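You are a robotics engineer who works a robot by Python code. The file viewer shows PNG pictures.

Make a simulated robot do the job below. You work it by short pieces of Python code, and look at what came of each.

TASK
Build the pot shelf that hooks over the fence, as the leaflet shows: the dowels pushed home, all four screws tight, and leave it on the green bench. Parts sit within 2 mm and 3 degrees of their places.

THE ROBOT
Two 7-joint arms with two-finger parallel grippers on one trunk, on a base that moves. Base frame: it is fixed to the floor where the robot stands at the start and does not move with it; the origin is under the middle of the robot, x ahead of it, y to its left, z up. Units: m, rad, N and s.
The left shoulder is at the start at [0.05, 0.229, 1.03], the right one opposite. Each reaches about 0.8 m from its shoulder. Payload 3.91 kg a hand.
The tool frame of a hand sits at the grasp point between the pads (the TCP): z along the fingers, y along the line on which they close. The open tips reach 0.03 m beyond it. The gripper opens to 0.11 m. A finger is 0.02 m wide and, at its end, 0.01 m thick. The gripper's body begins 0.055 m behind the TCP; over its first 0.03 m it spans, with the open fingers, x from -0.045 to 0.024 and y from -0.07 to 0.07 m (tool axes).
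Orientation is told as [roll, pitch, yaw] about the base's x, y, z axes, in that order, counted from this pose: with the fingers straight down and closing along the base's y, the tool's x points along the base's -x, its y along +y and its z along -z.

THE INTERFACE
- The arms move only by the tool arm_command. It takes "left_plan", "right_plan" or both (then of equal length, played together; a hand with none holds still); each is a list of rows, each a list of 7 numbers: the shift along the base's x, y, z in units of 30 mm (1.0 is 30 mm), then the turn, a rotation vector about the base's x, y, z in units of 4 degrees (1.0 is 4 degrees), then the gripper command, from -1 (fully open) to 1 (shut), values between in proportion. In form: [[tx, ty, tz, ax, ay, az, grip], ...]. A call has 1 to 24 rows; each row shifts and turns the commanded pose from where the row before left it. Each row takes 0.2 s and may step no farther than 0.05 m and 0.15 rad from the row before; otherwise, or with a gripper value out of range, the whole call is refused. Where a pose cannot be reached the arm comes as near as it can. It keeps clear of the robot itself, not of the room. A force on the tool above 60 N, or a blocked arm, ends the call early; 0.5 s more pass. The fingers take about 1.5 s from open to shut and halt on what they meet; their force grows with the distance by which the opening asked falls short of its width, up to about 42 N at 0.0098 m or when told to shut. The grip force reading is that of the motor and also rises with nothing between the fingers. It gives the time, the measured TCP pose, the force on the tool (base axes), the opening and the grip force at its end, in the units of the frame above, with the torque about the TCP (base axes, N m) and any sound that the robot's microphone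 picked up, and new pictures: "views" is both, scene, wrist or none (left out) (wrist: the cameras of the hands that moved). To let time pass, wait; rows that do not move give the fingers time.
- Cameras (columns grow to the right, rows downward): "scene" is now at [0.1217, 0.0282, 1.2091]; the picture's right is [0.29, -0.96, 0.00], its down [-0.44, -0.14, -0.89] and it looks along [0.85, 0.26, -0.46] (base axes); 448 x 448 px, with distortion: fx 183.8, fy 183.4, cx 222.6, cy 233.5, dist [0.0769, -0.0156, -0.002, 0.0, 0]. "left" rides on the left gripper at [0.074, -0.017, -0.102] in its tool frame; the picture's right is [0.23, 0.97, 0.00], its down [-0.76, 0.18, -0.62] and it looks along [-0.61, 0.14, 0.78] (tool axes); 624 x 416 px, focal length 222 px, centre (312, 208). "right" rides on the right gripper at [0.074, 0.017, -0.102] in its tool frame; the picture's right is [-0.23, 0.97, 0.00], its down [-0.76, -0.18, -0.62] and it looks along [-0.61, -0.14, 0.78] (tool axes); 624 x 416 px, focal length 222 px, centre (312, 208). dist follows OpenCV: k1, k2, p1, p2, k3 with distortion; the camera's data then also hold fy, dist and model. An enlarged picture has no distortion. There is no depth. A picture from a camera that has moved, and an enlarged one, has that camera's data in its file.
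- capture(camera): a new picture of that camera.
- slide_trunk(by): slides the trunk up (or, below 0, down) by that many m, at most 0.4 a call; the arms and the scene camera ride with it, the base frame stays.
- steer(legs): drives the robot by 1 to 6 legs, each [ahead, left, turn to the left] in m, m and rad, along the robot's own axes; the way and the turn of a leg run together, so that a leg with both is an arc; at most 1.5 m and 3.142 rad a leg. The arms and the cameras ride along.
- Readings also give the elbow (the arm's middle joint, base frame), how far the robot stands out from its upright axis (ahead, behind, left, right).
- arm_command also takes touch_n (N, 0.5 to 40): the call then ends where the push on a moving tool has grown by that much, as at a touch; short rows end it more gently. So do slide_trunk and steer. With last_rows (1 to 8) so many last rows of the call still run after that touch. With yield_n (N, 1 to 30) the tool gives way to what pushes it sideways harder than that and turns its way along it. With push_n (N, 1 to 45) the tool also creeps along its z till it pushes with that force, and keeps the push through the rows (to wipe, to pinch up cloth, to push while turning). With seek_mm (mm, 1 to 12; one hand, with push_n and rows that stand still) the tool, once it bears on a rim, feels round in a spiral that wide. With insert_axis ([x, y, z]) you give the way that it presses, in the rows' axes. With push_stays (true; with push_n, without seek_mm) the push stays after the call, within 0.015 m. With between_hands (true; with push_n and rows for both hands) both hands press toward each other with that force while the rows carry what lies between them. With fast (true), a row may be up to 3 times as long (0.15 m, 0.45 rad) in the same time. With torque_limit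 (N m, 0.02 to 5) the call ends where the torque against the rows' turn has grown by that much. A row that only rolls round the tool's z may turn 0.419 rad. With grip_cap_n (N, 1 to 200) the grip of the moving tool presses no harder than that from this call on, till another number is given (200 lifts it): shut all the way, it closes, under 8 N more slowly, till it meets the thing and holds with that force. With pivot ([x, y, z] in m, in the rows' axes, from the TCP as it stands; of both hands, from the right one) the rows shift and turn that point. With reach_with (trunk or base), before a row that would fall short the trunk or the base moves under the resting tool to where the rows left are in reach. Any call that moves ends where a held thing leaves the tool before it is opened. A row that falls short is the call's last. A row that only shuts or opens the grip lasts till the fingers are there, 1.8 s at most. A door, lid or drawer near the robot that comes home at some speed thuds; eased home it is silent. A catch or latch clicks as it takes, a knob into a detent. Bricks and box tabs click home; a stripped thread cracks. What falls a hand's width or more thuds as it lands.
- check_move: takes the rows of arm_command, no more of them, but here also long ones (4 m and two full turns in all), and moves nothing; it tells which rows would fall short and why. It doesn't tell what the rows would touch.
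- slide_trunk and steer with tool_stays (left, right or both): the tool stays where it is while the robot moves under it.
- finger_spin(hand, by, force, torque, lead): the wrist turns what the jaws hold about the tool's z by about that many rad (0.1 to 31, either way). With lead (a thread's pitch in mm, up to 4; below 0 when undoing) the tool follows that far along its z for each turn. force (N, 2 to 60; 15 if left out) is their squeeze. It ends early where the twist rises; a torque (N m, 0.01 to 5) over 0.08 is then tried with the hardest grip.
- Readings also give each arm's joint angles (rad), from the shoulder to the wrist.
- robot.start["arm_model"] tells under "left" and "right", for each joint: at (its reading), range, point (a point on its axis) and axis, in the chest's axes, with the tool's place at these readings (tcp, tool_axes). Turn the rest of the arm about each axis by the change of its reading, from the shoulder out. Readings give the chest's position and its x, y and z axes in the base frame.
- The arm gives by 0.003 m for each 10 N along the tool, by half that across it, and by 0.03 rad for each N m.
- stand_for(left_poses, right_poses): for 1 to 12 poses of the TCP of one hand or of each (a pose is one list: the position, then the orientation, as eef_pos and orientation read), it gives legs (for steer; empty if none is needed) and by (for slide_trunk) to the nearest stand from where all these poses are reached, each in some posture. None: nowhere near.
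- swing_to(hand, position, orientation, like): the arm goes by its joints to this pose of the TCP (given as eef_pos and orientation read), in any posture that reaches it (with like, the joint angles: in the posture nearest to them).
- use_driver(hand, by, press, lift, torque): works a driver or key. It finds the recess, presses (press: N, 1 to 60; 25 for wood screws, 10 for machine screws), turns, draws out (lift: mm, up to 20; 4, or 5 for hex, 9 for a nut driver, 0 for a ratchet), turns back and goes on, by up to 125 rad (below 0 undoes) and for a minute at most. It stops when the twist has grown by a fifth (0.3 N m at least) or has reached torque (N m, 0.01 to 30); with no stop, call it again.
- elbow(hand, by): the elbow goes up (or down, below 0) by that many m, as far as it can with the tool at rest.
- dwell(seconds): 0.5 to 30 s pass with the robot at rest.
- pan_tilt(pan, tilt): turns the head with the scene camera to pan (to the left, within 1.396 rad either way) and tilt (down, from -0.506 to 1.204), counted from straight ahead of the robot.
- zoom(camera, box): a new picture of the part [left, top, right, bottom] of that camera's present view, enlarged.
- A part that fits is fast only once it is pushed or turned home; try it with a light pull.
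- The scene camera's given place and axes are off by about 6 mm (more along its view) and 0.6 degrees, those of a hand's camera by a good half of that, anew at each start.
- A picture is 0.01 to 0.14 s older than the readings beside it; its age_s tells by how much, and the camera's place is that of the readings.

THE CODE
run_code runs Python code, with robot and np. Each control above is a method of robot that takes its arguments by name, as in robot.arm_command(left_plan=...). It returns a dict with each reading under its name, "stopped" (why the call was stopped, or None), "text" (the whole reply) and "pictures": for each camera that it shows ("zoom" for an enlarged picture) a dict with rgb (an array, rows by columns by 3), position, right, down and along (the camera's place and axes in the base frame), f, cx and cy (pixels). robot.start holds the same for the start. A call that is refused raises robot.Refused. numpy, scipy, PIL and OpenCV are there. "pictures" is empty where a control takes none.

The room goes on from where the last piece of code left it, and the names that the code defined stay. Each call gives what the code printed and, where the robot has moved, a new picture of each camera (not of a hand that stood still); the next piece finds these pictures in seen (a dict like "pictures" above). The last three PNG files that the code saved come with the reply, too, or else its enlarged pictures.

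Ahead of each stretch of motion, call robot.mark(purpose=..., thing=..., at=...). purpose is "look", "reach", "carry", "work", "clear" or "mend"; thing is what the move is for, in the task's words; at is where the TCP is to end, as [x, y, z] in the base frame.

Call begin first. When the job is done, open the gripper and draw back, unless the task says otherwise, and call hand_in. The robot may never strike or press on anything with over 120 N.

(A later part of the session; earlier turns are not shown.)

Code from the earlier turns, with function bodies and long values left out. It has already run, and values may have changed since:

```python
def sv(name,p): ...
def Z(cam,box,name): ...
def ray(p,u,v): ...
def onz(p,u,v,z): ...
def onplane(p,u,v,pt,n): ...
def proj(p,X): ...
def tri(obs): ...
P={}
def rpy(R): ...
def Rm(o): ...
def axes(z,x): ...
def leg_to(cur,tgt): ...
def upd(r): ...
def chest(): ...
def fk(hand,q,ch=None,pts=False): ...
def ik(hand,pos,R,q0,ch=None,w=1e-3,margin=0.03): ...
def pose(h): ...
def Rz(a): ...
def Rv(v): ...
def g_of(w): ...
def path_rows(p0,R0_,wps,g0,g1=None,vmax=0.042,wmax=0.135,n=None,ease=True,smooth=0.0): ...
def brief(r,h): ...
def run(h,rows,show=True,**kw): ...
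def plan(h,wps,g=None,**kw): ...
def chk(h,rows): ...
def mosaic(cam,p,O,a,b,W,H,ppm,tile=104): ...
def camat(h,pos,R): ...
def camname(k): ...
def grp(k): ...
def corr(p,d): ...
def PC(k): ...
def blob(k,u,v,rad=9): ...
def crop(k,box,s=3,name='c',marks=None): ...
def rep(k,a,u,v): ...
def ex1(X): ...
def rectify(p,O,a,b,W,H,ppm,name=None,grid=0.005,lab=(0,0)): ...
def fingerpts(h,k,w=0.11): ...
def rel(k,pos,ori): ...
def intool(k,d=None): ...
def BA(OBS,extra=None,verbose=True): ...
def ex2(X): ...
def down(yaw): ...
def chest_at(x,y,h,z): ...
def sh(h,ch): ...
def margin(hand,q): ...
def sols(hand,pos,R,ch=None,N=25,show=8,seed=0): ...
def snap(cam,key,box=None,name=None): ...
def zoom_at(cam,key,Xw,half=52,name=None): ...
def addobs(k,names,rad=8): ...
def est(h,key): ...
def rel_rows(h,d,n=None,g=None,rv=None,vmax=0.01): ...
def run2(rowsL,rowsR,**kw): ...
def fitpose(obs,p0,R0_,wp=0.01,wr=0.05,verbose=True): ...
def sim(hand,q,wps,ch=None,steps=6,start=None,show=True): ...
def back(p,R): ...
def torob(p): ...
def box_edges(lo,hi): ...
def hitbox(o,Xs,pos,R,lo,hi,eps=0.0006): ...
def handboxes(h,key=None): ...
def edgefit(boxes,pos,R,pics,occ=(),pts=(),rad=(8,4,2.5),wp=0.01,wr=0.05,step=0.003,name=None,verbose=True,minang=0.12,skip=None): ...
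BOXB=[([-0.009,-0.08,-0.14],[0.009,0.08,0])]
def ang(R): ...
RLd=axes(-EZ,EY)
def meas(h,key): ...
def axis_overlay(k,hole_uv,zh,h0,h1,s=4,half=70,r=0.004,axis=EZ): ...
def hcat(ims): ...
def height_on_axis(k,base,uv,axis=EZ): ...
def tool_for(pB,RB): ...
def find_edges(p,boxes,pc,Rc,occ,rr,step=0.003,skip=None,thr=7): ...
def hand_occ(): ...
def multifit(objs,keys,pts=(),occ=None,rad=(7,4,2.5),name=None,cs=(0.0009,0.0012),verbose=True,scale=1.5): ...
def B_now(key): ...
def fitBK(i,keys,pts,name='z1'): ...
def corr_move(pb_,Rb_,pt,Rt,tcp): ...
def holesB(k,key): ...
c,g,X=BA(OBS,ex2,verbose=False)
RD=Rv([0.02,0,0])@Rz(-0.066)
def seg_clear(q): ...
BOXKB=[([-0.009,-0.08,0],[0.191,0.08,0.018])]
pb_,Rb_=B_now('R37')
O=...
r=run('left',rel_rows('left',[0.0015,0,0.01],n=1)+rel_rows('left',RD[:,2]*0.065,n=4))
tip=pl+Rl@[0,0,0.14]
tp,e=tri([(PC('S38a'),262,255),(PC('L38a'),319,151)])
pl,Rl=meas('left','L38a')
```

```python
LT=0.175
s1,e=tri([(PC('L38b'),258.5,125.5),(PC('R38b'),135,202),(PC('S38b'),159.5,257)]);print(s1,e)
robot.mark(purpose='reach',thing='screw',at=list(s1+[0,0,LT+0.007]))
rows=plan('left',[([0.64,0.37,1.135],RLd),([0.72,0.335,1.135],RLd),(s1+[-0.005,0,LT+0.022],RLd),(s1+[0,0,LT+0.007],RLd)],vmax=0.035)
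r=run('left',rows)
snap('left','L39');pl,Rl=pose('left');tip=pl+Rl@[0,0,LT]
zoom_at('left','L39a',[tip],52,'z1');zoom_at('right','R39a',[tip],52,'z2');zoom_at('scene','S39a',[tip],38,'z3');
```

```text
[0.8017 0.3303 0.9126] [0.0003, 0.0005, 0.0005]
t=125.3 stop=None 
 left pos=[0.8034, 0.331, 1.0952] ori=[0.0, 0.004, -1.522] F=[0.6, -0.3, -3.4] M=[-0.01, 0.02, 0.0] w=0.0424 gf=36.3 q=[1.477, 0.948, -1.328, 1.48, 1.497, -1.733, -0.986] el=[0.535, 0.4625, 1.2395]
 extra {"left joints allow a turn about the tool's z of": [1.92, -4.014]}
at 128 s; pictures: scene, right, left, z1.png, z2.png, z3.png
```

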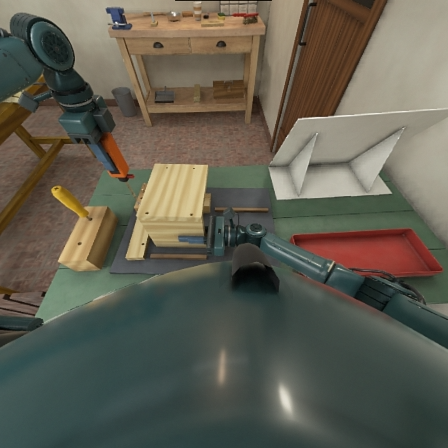

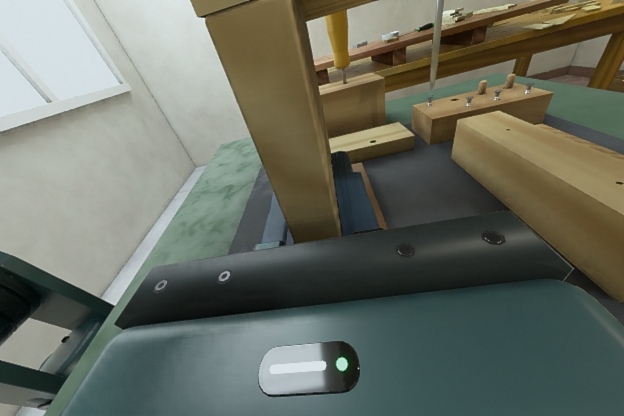

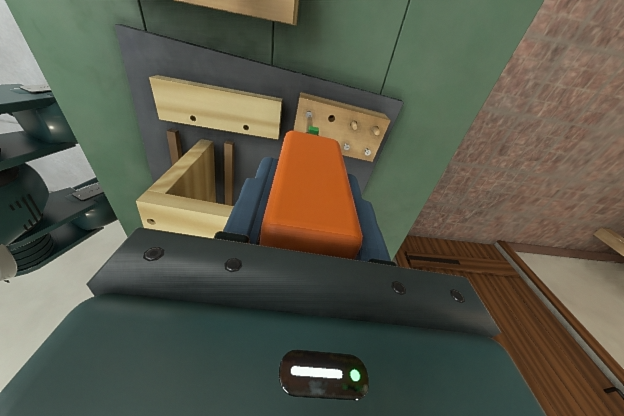

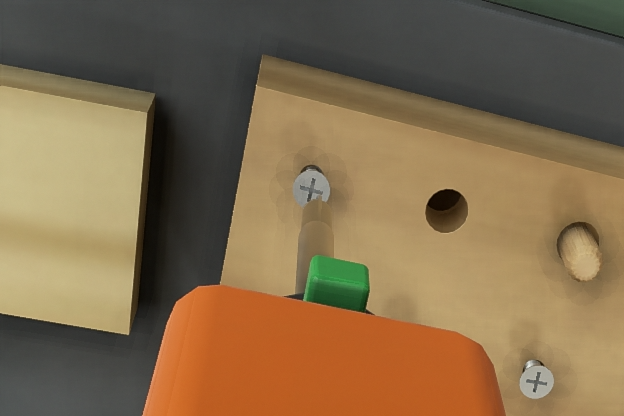

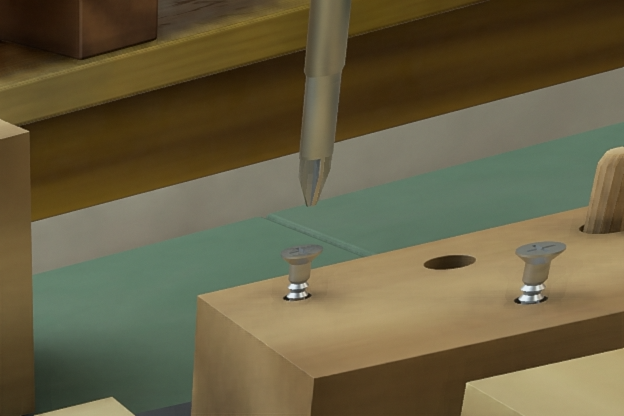

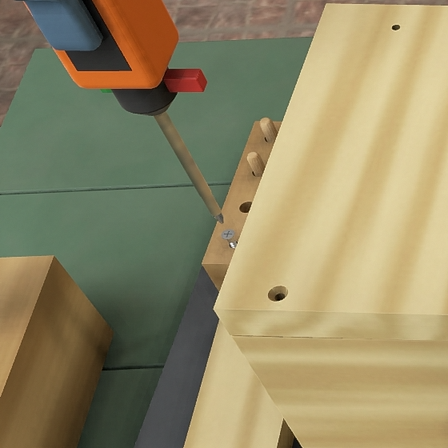

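```python
def offset(tips,heads):
    a,e1=tri([(PC(k),u,v) for k,u,v in tips]);b,e2=tri([(PC(k),u,v) for k,u,v in heads]);print('tip',a,e1,'target',b,e2,'target-tip mm',((b-a)*1000).round(2));return b-a,a,b
d,a,b=offset([('L39a',318,196),('R39a',310,206),('S39a',221,222)],[('L39a',311,188),('R39a',301,252),('S39a',228,234)])
pl,Rl=meas('left','L39a');print(Rl.T@(a-pl))
sv('z1',hcat([crop('L39a',(270,150,360,260),6,None),crop('S39a',(195,195,255,260),10,None)]))
print(robot.capture(camera='left')['text'])
```

```text
tip [0.8034 0.3333 0.9199] [0.0006, 0.001, 0.0011] target [0.8021 0.3321 0.9116] [0.0007, 0.001, 0.0012] target-tip mm [-1.34 -1.18 -8.35]
[0.0003 0.     0.175 ]
taken
at 131 s; pictures: z1.png
```

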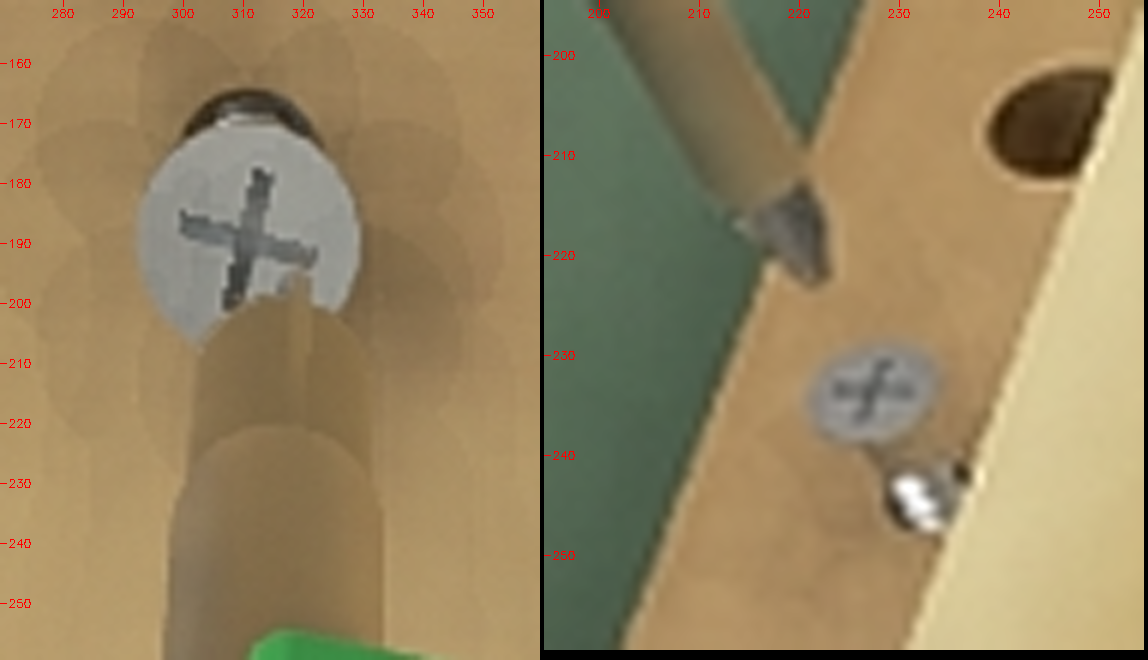

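```python
robot.mark(purpose='work',thing='screw',at=list(b+[0,0,LT]))
r=run('left',rel_rows('left',[-0.0013,-0.001,-0.003],n=1))
try:
    r=upd(robot.use_driver(hand='left',by=1,press=6,lift=20));print(r['text'])
except robot.Refused as ex: print(ex)
snap('left','L40');pl,Rl=pose('left');tip=pl+Rl@[0,0,LT+0.015]
zoom_at('left','L40a',[tip],52,'z1');zoom_at('right','R40a',[tip],52,'z2');zoom_at('scene','S40a',[tip],38,'z3');
```

```text
t=132.1 stop=None 
 left pos=[0.8014, 0.3298, 1.093] ori=[0.0, 0.004, -1.524] F=[-0.8, 0.2, -3.8] M=[0.0, -0.03, 0.01] w=0.042 gf=34.5 q=[1.47, 0.953, -1.33, 1.489, 1.496, -1.726, -0.981] el=[0.5355, 0.4676, 1.2376]
 extra {"left joints allow a turn about the tool's z of": [1.92, -4.014]}
the controller broke the call off; the robot may have moved
at 206 s; pictures: scene, right, left, z1.png, z2.png, z3.png
```

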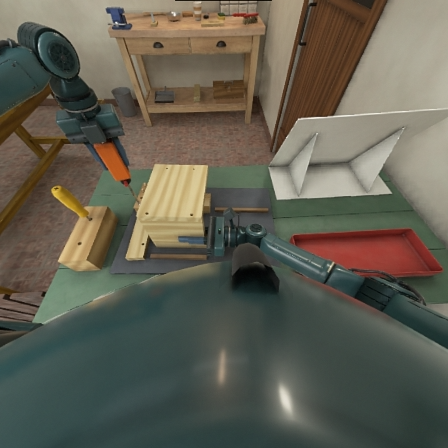

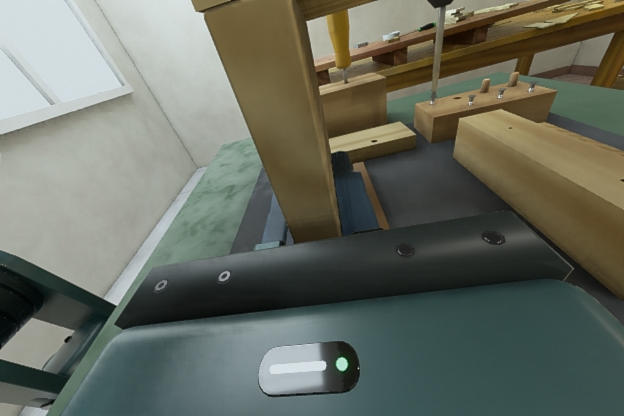

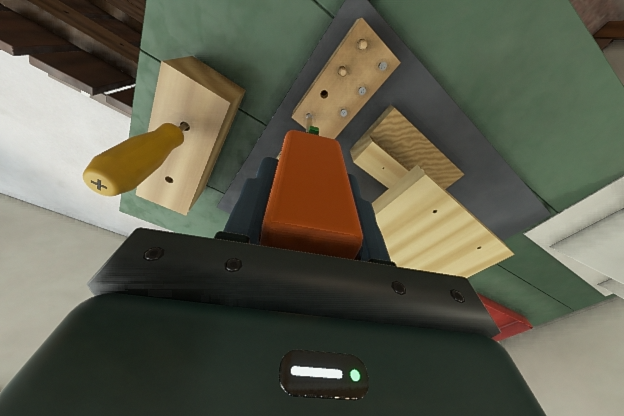

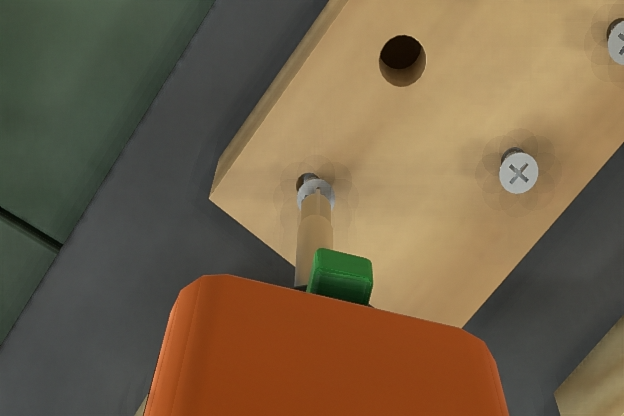

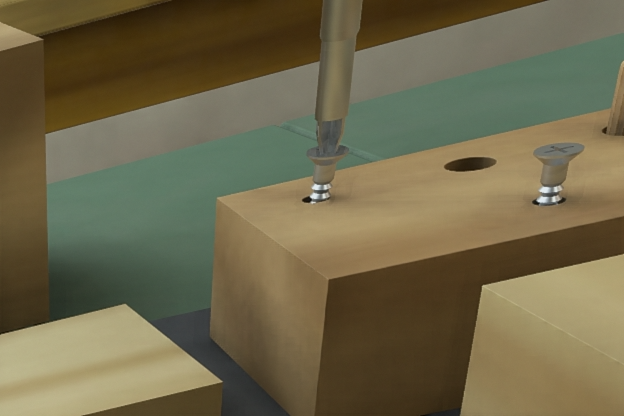

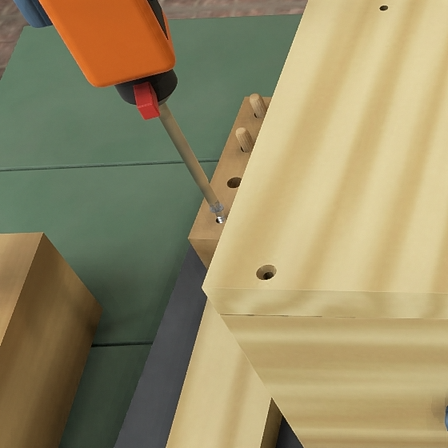

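```python
r=upd(robot.dwell(seconds=0.5));print(r['text'])
snap('left','L41');pl,Rl=pose('left');tip=pl+Rl@[0,0,LT]
zoom_at('right','R41a',[tip],52);zoom_at('left','L41a',[tip],52)
sv('z1',hcat([crop('R41a',(260,130,380,290),6,None),crop('L41a',(260,150,380,310),6,None)]))
snap('scene','S41a',[50,100,160,210],'z2');
```

```text
time_s: 206.0
left_eef_pos: [0.8039, 0.3303, 1.0847]
left_orientation: [-0.006, 0.011, -2.675]
left_wrist_force: [-0.5, -0.1, -3.6]
left_mean force: [-0.23, -0.07, -3.65]
left_moment: [0.0, 0.01, 0.03]
left_width: 0.042
left_finger_force: 34.2
left_joint angles: [1.41, 0.941, -1.262, 1.489, 1.449, -1.74, -2.136]
left_elbow: [0.5389, 0.4623, 1.2243]
right_eef_pos: [0.6703, 0.1297, 0.9327]
right_orientation: [3.106, 1.561, 1.579]
right_wrist_force: [0.1, 1.1, -3.2]
right_mean force: [0.16, 0.13, -2.96]
right_moment: [-0.02, 0.24, 0.03]
right_width: 0.0176
right_finger_force: 41.7
right_joint angles: [0.569, 0.251, -1.175, 1.339, 2.433, -0.686, 1.278]
right_elbow: [0.4991, -0.2916, 0.9992]
trunk travel left (down, up): [-0.472, 0.031]
robot x, y, heading: [0.2843, -0.0024, -0.021]
stands out: [0.596, 0.295, 0.535, 0.359]
chest position: [0.2843, -0.0002, 1.2522]
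chest axes: [[0.9998, -0.0181, -0.0005], [0.0181, 0.9998, -0.0002], [0.0005, 0.0002, 1.0]]
head pan, tilt: [0.099, 1.002]
at 206 s; pictures: scene, z1.png, z2.png
```

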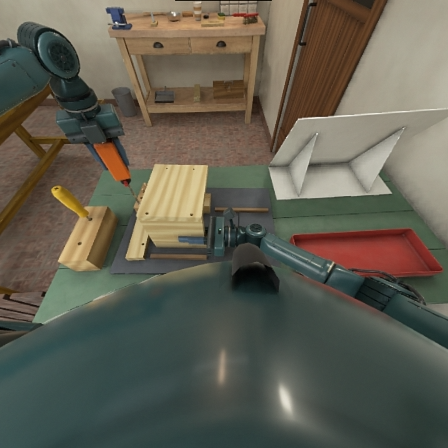

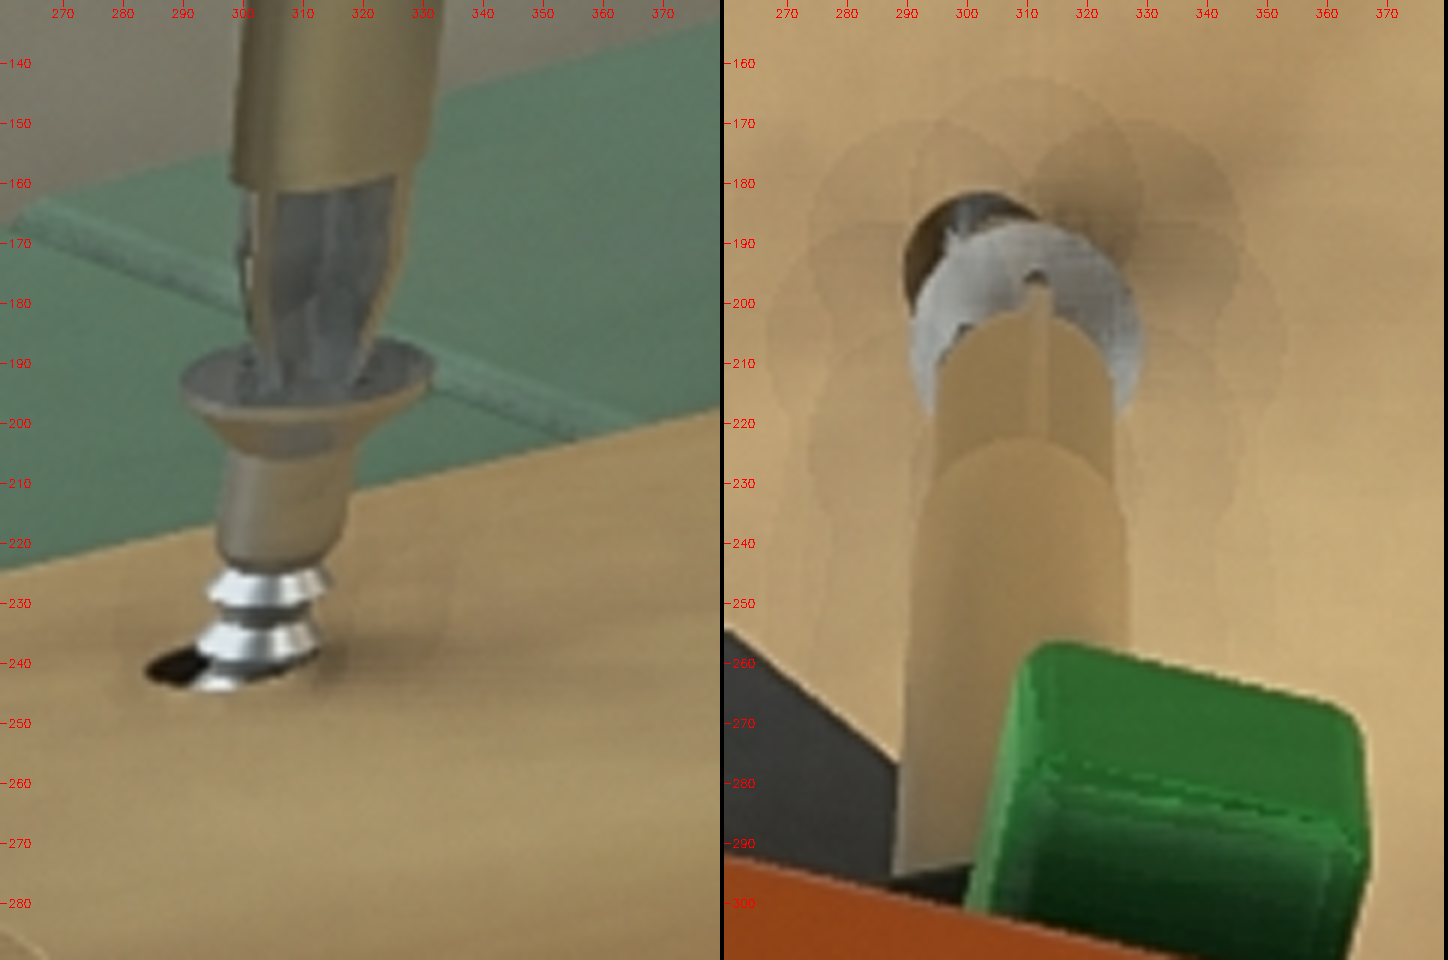

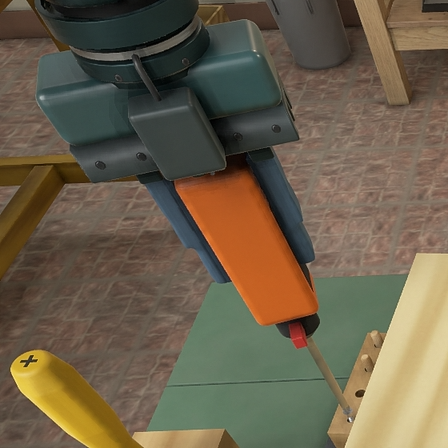

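```python
hole=onz(PC('L41a'),302,193,0.903);head=onz(PC('L41a'),310,205,0.9125);print(hole,head,hole-head)
d=hole-head;d[2]=0
robot.mark(purpose='carry',thing='screw',at=[0.667,0.218,1.03+LT+0.04])
r=run('left',rel_rows('left',d*0.8+[0,0,0.004],n=2,g=g_of(0.028))+rel_rows('left',[0,0,0.034],n=6,g=g_of(0.028)))
snap('left','L42');pl,Rl=pose('left');tip=pl+Rl@[0,0,LT+0.015]
zoom_at('left','L42a',[tip],52,'z1');zoom_at('right','R42a',[tip],52,'z2');zoom_at('scene','S42a',[tip],38,'z3');
```

```text
[0.8047 0.3342 0.903 ] [0.806  0.333  0.9125] [-0.0013  0.0011 -0.0095]
t=208.0 stop=None 
 left pos=[0.8027, 0.3305, 1.1232] ori=[-0.004, 0.011, -2.675] F=[0.0, -0.2, -3.7] M=[0.01, 0.04, 0.0] w=0.042 gf=34.0 q=[1.473, 0.93, -1.229, 1.48, 1.473, -1.822, -2.133] el=[0.5411, 0.4608, 1.2369]
 extra {"left joints allow a turn about the tool's z of": [0.873, -5.061]}
at 208 s; pictures: scene, left, z1.png, z2.png, z3.png
```

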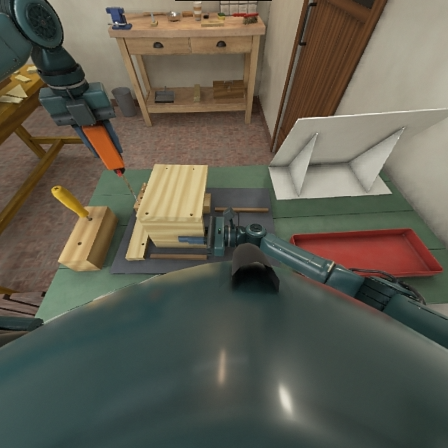

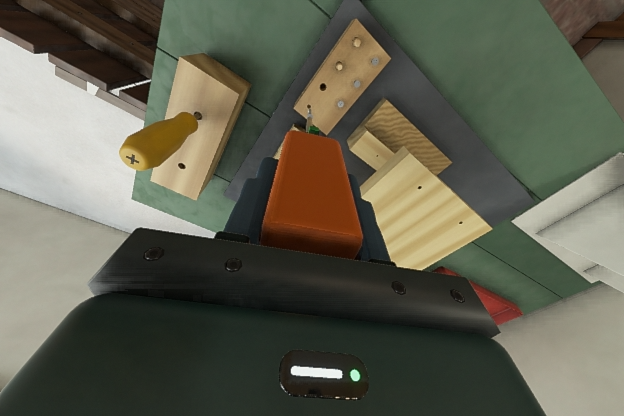

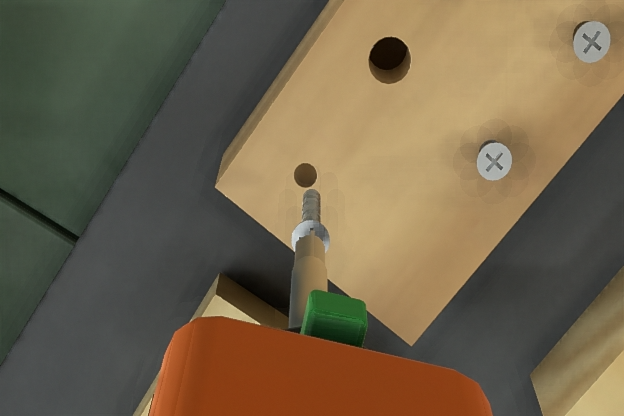

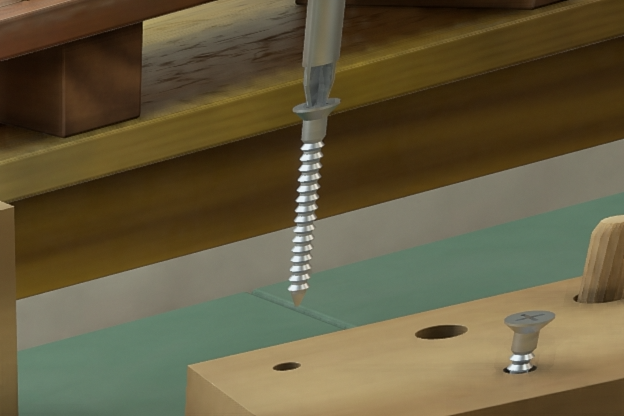

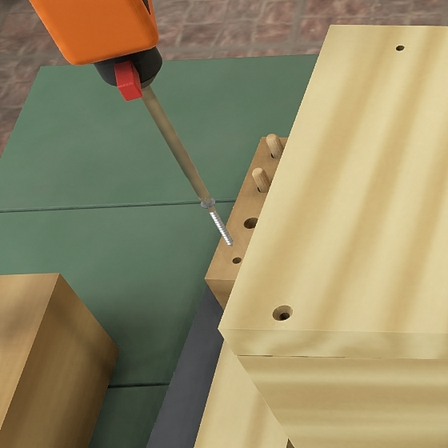

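```python
st,e=tri([(PC('R42a'),297,307),(PC('S42a'),231,246),(PC('L42a'),310,190)]);pl,Rl=meas('left','L42a');print(st,e,Rl.T@(st-pl))
snap('right','R42');pb_,Rb_=B_now('R42');zoom_at('scene','S42b',[pb_+[0.04,0,-0.04]],62)
O=multifit({'B':dict(boxes=BOXB,pos=pb_,R=Rb_,sig=[0.002]*3+[0.006]*3),'K':dict(boxes=BOXKB,pos=pb_,R=Rb_,sig=[0.002]*3+[0.01]*3)},['S42b','R42','L42'],name=None)
print(ang(O['B'][1]),ang(O['K'][1]),ang(Rb_))
pk_,Rk_=O['K'];hl=pk_+Rk_@[0,0.055,0.018];hr=pk_+Rk_@[0,-0.055,0.018];print(hl,hr)
LS=0.213
rows=plan('left',[([0.785,0.315,1.245],Rz(-0.5)@RLd),(hl+[0.02,0.02,LS+0.018],RLd),(hl+[0,0,LS+0.006],RLd)],vmax=0.03,wmax=0.1)
c=chk('left',rows);chk('left',plan('left',[([0.785,0.315,1.245],RLd),(hr+[0,0,LS+0.018],RLd),(hr+[0,0,LS-0.04],RLd)]));
```

```text
[0.8035 0.3316 0.9152] [0.0002, 0.0002, 0.0001] [-0.0011 -0.      0.2078]
n 763 med 0.12 {'L42': [0.6, 0.7, 0.8, 0.3, 0.2, -0.1], 'R42': [0.2, -0.7, -0.0, 0.1, 0.0, 0.0], 'S42': [-0.1, 0.4, 0.5, -0.6, -0.3, -0.2]}
B [0.6695 0.1641 1.0099] moved [  1.2   1.8  -0.3 -10.6   2.2  -3.2] sd [0.6  0.59 0.93 2.65 2.09 2.52]
K [0.668  0.1635 1.012 ] moved [ -0.3   1.1   1.8 -14.8   5.2  -8.3] sd [0.59 0.6  0.68 2.21 1.67 1.25]
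[ 3.4345  0.6713 43.8815] [-0.6911  3.8868 38.8249] [13.8915 -1.9681 47.1242]
[0.666  0.2185 1.03  ] [0.6702 0.1086 1.0301]
every row is in reach
every row is in reach
at 208 s; pictures: scene, 407_zoom.png
```

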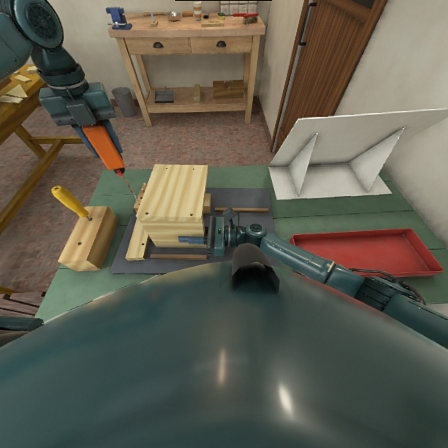

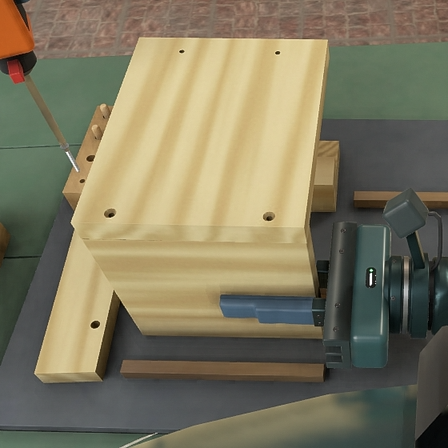

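```python
LS=0.2078;SO=np.array([-0.0008,0,LS])
tgt=hl+[0,0,0.006]-RLd@SO
rows=plan('left',[([0.785,0.315,1.24],Rz(-0.5)@RLd),(tgt+[0.025,0.02,0.014],RLd),(tgt,RLd)],vmax=0.03,wmax=0.1)
r=run('left',rows)
snap('left','L43');pl,Rl=pose('left');tip=pl+Rl@SO
zoom_at('left','L43a',[tip],52);zoom_at('scene','S43a',[tip],38)
def around(k,Xw,half,s):
    u,v=proj(PC(k),Xw)[0];H,W=P[k]['rgb'].shape[:2];return crop(k,(max(0,int(u-half)),max(0,int(v-half)),min(W,int(u+half)),min(H,int(v+half))),s,None)
sv('z1',hcat([around('L43a',tip,50,7),around('S43a',tip,50,7)]))
```

```text
t=211.2 stop=None 
 left pos=[0.6666, 0.2182, 1.2432] ori=[0.001, 0.001, -1.524] F=[-0.2, -1.2, -3.2] M=[-0.03, -0.04, 0.0] w=0.042 gf=34.3 q=[2.073, 0.942, -1.569, 1.948, 2.005, -1.834, -0.443] el=[0.5157, 0.463, 1.3466]
 extra {"left joints allow a turn about the tool's z of": [2.618, -3.665]}
at 211 s; pictures: scene, right, left, z1.png
```

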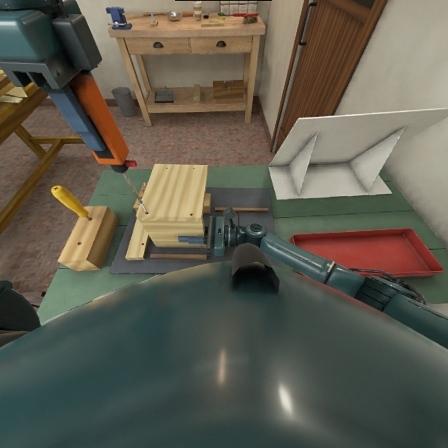

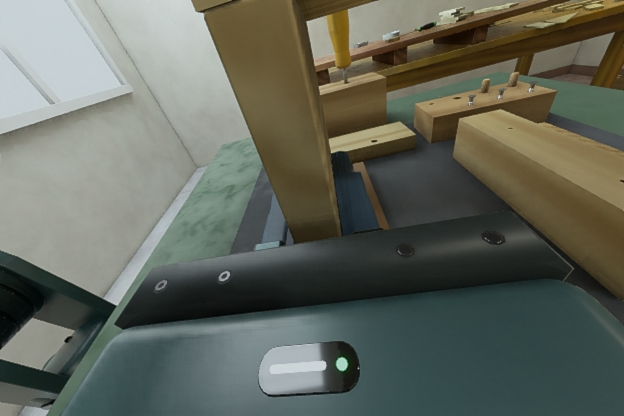

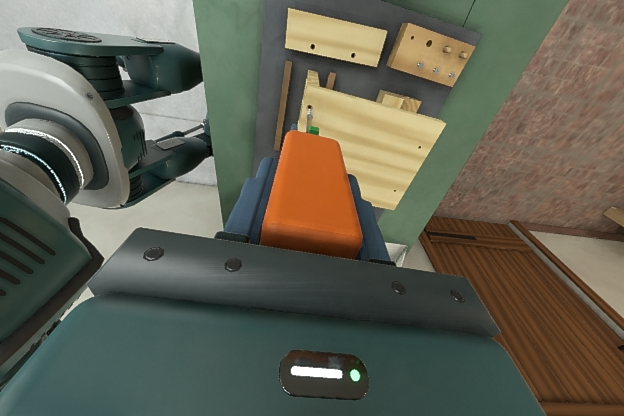

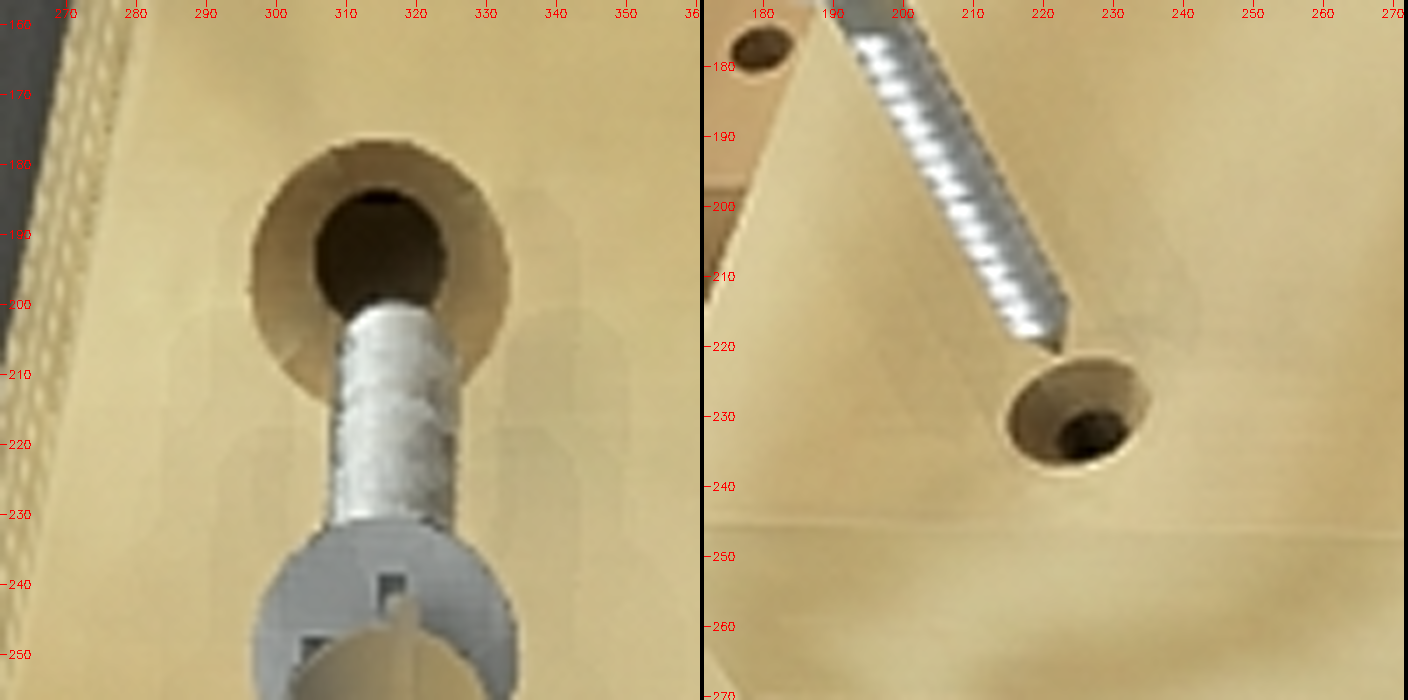

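```python
d,a,b=offset([('L43a',317,204),('S43a',222.5,221)],[('L43a',315,195.3),('S43a',225,229.3)])
robot.mark(purpose='work',thing='screw',at=list(b+[0,0,LT-0.002]))
r=run('left',rel_rows('left',[d[0],d[1],-0.002],n=2)+rel_rows('left',[0,0,-0.03],n=10),touch_n=4)
snap('left','L44');pl,Rl=pose('left');tip=b+[0,0,0.008]
zoom_at('left','L44a',[tip],52);zoom_at('scene','S44a',[tip],38)
sv('z1',hcat([around('L44a',tip,50,7),around('S44a',tip,50,7)]));print('tip depth',b[2]-(meas('left','L44')[0][2]-LS))
```

```text
tip [0.6679 0.2184 1.0342] [0.0, 0.0] target [0.6673 0.2188 1.0295] [0.0, 0.0] target-tip mm [-0.62  0.45 -4.75]
t=214.2 stop=stopped in row 12 (left hand): the force on the tool changed by as much as was asked; the commanded pose now lies on the row's line, as far along as the tool got 
 left pos=[0.6663, 0.2206, 1.2182] ori=[-0.001, -0.002, -1.529] F=[-0.1, -0.3, -1.8] M=[-0.14, 0.04, -0.05] w=0.042 gf=33.9 q=[2.023, 0.972, -1.583, 1.997, 1.962, -1.789, -0.442] el=[0.5135, 0.4692, 1.3356]
 extra {"left joints allow a turn about the tool's z of": [2.618, -3.491], 'stopped in row 12 (left hand)': "the force on the tool changed by as much as was asked; the commanded pose now lies on the row's line, as far along as the tool got"}
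tip depth 0.01970741622814076
at 214 s; pictures: scene, left, z1.png
```

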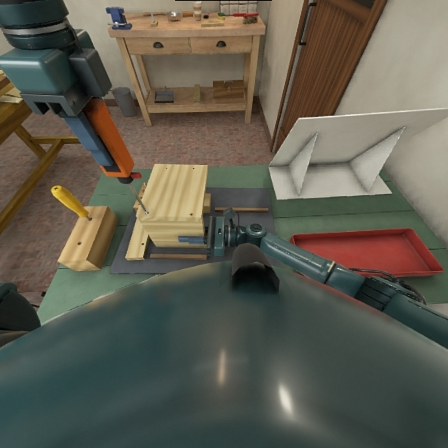

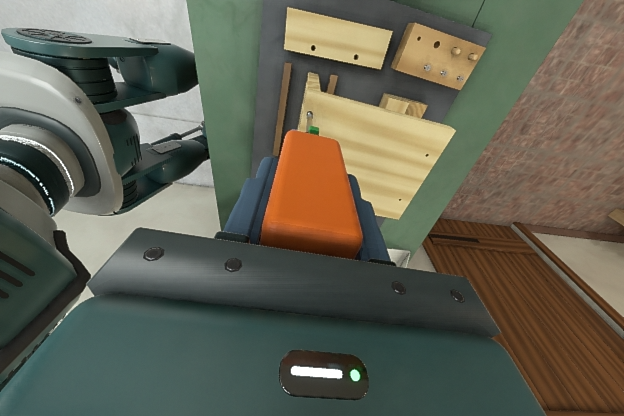

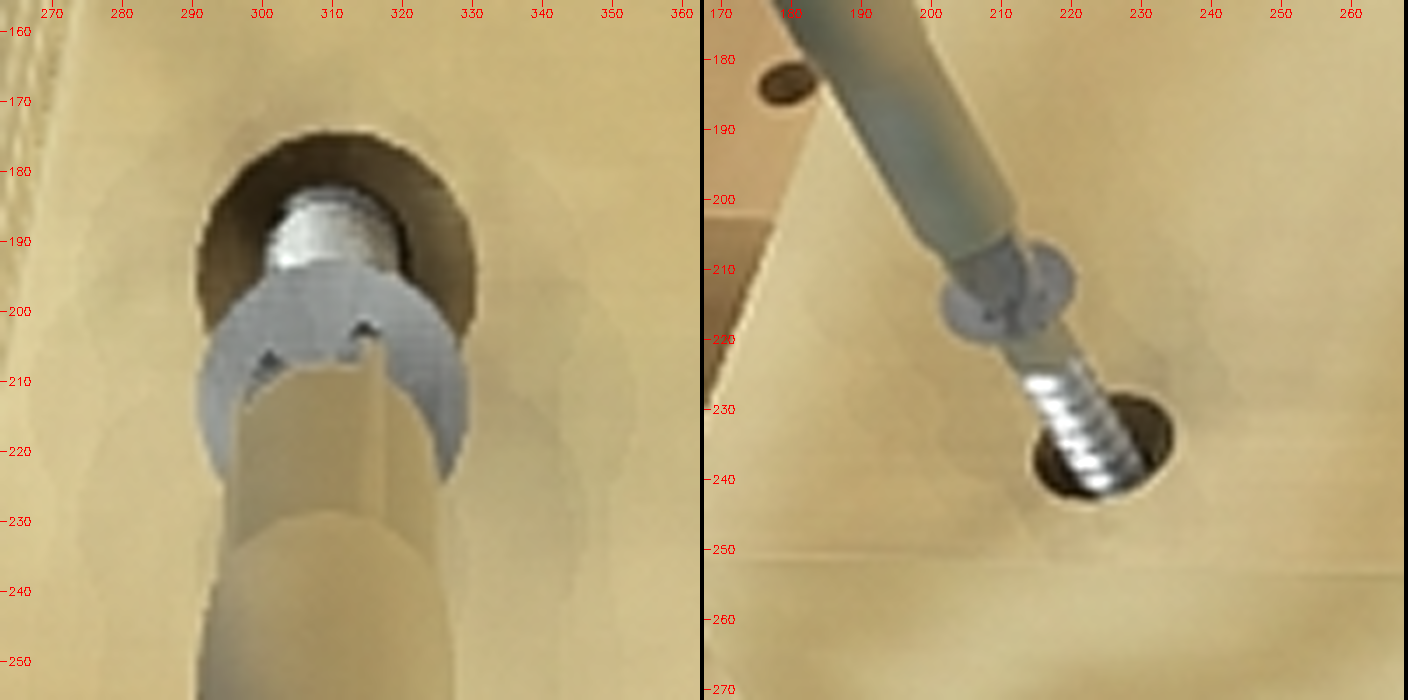

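```python
z0=meas('left','L44')[0][2]
r=run('left',[[0,0,0,0,0,0,1.0]]*10,push_n=25);brief(r,'right')
print([l for l in r['text'].split('\n') if 'sound' in l or 'hear' in l])
snap('left','L45');zoom_at('left','L45a',[tip],52);zoom_at('scene','S45a',[tip],38)
sv('z1',hcat([around('L45a',tip,50,7),around('S45a',tip,50,7)]));print('sunk',z0-meas('left','L45')[0][2])
```

```text
t=217.0 stop=None 
 left pos=[0.6655, 0.2202, 1.2098] ori=[0.006, -0.006, -1.518] F=[0.4, -1.4, 17.2] M=[-0.18, 0.07, 0.25] w=0.042 gf=34.1 q=[2.004, 0.984, -1.583, 2.014, 1.943, -1.772, -0.429] el=[0.5129, 0.4746, 1.3302]
 extra {'left_mean force': [-1.16, -0.32, 18.88], 'right_mean force': [0.62, 1.82, -3.28], "left joints allow a turn about the tool's z of": [2.618, -3.491]}
t=217.0 stop=None 
 right pos=[0.6682, 0.1291, 0.9339] ori=[2.923, 1.564, 1.385] F=[-1.4, 3.6, -1.5] M=[-0.37, 0.29, -0.86] w=0.0176 gf=41.9 q=[0.569, 0.255, -1.178, 1.351, 2.429, -0.667, 1.285] el=[0.4969, -0.2941, 0.9979]
 extra {'left_mean force': [-1.16, -0.32, 18.88], 'right_mean force': [0.62, 1.82, -3.28], "left joints allow a turn about the tool's z of": [2.618, -3.491]}
[]
sunk 0.007669316717269226
at 218 s; pictures: scene, right, left, z1.png
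```

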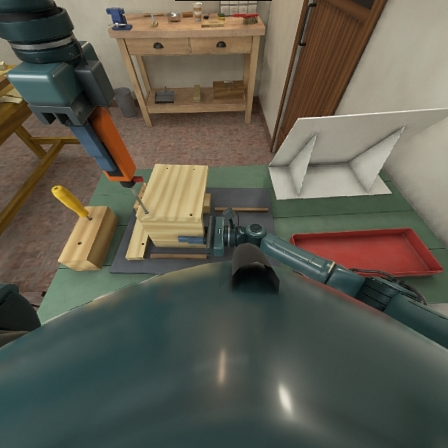

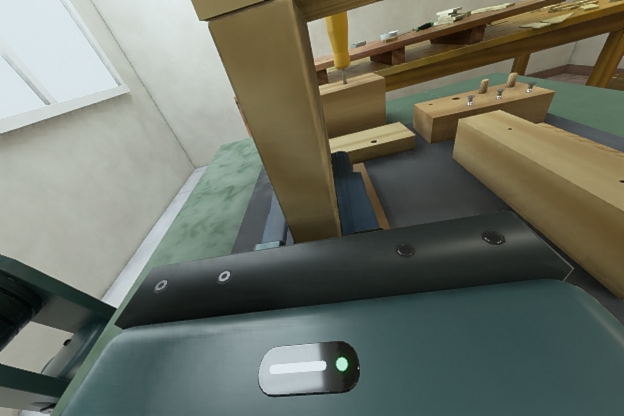

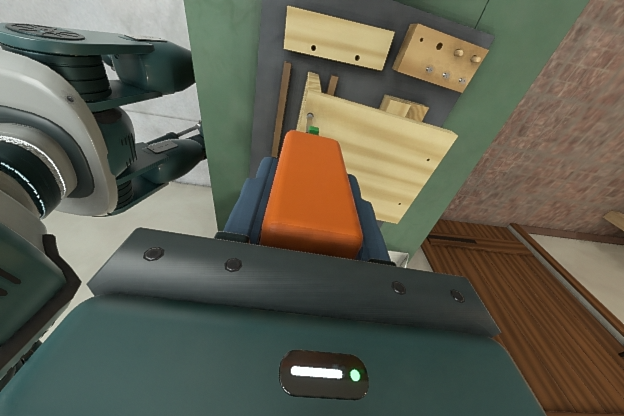

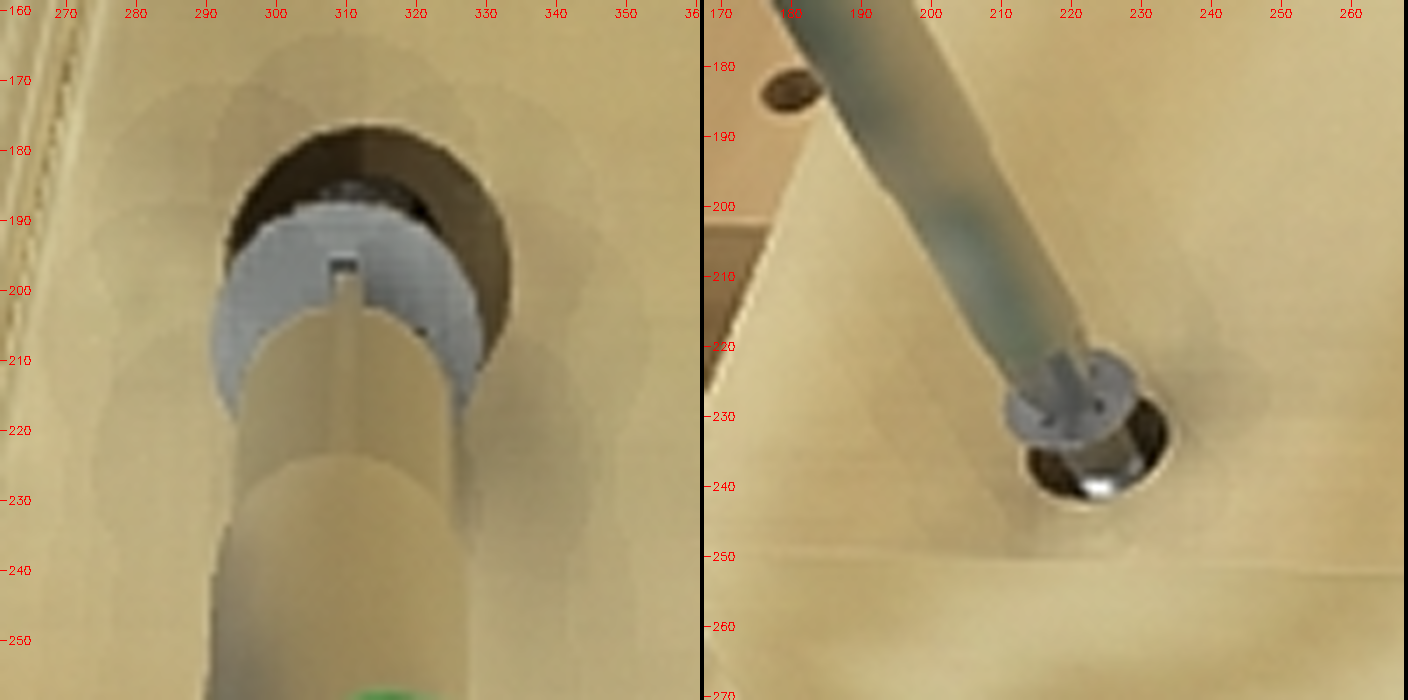

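```python
r=run('left',[[0,0,0,0,0,0,1.0]]*9,push_n=27);brief(r,'right')
snap('left','L46');zoom_at('left','L46a',[tip],52);zoom_at('scene','S46a',[tip],38)
sv('z1',hcat([around('L46a',tip,50,7),around('S46a',tip,50,7)]));print('sunk',z0-meas('left','L46')[0][2]);print(r['text'][-400:])
```

```text
t=222.6 stop=None 
 left pos=[0.6641, 0.2199, 1.2038] ori=[0.003, -0.002, -1.509] F=[-1.0, 0.0, 20.6] M=[-0.05, 0.2, 0.4] w=0.042 gf=34.3 q=[1.991, 0.986, -1.588, 2.021, 1.929, -1.763, -0.422] el=[0.5156, 0.4715, 1.3268]
 extra {'left_mean force': [-1.27, 0.09, 21.2], 'right_mean force': [-0.64, 2.92, -0.17], "left joints allow a turn about the tool's z of": [2.618, -3.491]}
t=222.6 stop=None 
 right pos=[0.668, 0.1292, 0.9344] ori=[-3.116, 1.559, 1.63] F=[-2.0, 3.5, 0.5] M=[0.23, 0.38, -0.72] w=0.0176 gf=41.6 q=[0.565, 0.255, -1.176, 1.351, 2.431, -0.667, 1.283] el=[0.4955, -0.2932, 0.9997]
 extra {'left_mean force': [-1.27, 0.09, 21.2], 'right_mean force': [-0.64, 2.92, -0.17], "left joints allow a turn about the tool's z of": [2.618, -3.491]}
sunk 0.014257081097251323
]
right_elbow: [0.4955, -0.2932, 0.9997]
left joints allow a turn about the tool's z of: [2.618, -3.491]
trunk travel left (down, up): [-0.472, 0.031]
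robot x, y, heading: [0.2843, -0.0023, -0.021]
stands out: [0.444, 0.295, 0.537, 0.36]
chest position: [0.2816, -0.001, 1.2515]
chest axes: [[0.9998, -0.0181, 0.0016], [0.0181, 0.9998, 0.0005], [-0.0016, -0.0004, 1.0]]
head pan, tilt: [0.099, 1.002]
at 224 s; pictures: scene, right, left, z1.png
```

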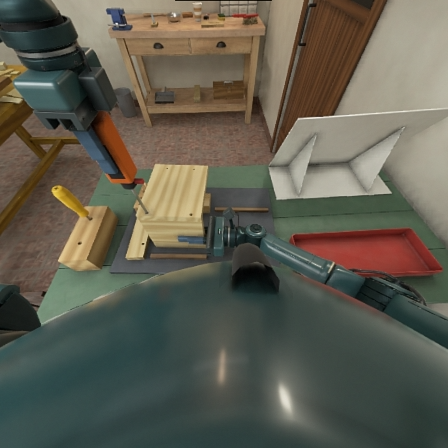

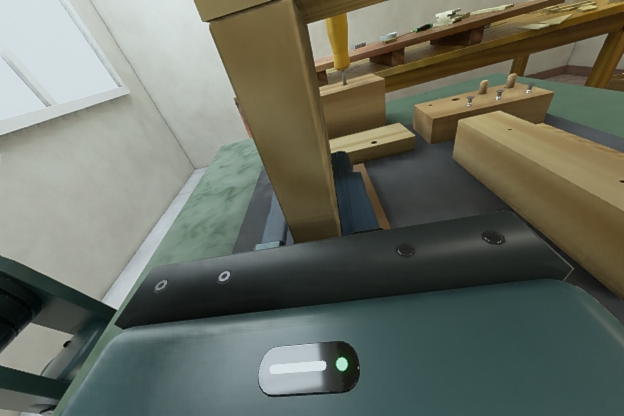

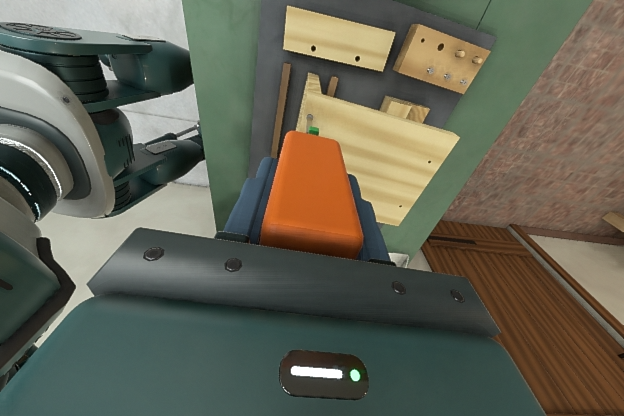

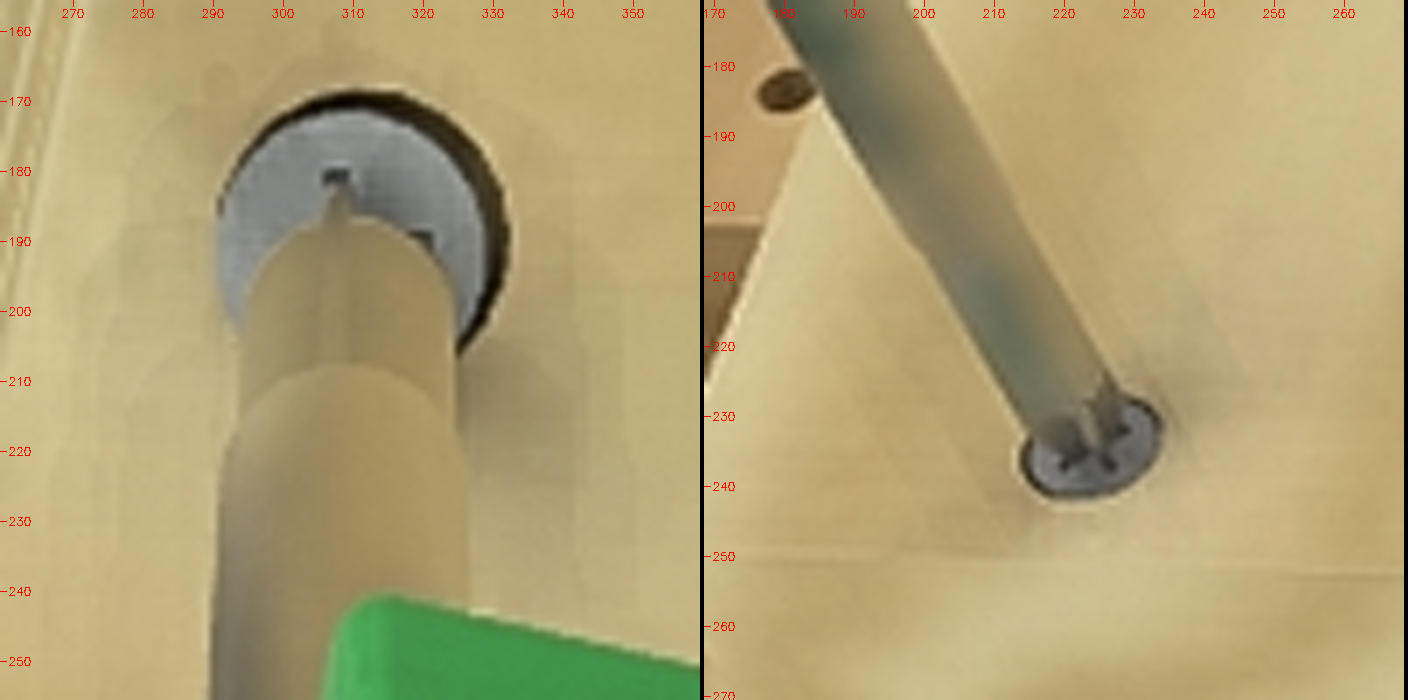

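```python
r=run('left',[[0,0,0,0,0,0,1.0]]*4,push_n=27);brief(r,'right')
snap('left','L47');zoom_at('left','L47a',[tip],52);zoom_at('scene','S47a',[tip],38)
sv('z1',hcat([around('L47a',tip,50,7),around('S47a',tip,50,7)]));print('sunk',z0-meas('left','L47')[0][2]);print(r['text'])
```

```text
t=225.8 stop=None 
 left pos=[0.6648, 0.2216, 1.2023] ori=[0.006, -0.006, -1.504] F=[-1.6, -0.1, 24.4] M=[-0.14, 0.17, 0.66] w=0.0416 gf=34.4 q=[1.986, 0.991, -1.588, 2.026, 1.923, -1.756, -0.419] el=[0.5138, 0.4758, 1.3279]
 extra {'left_mean force': [-1.42, 0.18, 22.52], 'right_mean force': [-1.23, 2.81, 0.47], "left joints allow a turn about the tool's z of": [2.618, -3.491]}
t=225.8 stop=None 
 right pos=[0.6679, 0.1291, 0.9344] ori=[-3.126, 1.557, 1.618] F=[0.0, 2.6, -0.5] M=[0.49, 0.3, -0.31] w=0.0176 gf=41.9 q=[0.562, 0.253, -1.173, 1.349, 2.433, -0.668, 1.279] el=[0.4993, -0.2943, 0.9978]
 extra {'left_mean force': [-1.42, 0.18, 22.52], 'right_mean force': [-1.23, 2.81, 0.47], "left joints allow a turn about the tool's z of": [2.618, -3.491]}
sunk 0.015699968410014975
time_s: 225.8
left_eef_pos: [0.6648, 0.2216, 1.2023]
left_orientation: [0.006, -0.006, -1.504]
left_wrist_force: [-1.6, -0.1, 24.4]
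left_mean force: [-1.42, 0.18, 22.52]
left_moment: [-0.14, 0.17, 0.66]
left_width: 0.0416
left_finger_force: 34.4
left_joint angles: [1.986, 0.991, -1.588, 2.026, 1.923, -1.756, -0.419]
left_elbow: [0.5138, 0.4758, 1.3279]
right_eef_pos: [0.6679, 0.1291, 0.9344]
right_orientation: [-3.126, 1.557, 1.618]
right_wrist_force: [0.0, 2.6, -0.5]
right_mean force: [-1.23, 2.81, 0.47]
right_moment: [0.49, 0.3, -0.31]
right_width: 0.0176
right_finger_force: 41.9
right_joint angles: [0.562, 0.253, -1.173, 1.349, 2.433, -0.668, 1.279]
right_elbow: [0.4993, -0.2943, 0.9978]
left joints allow a turn about the tool's z of: [2.618, -3.491]
trunk travel left (down, up): [-0.472, 0.031]
robot x, y, heading: [0.2843, -0.0023, -0.021]
stands out: [0.444, 0.295, 0.538, 0.36]
chest position: [0.2821, -0.001, 1.2518]
chest axes: [[0.9998, -0.0181, 0.0018], [0.0181, 0.9998, 0.0006], [-0.0018, -0.0006, 1.0]]
head pan, tilt: [0.099, 1.002]
at 226 s; pictures: scene, z1.png
```

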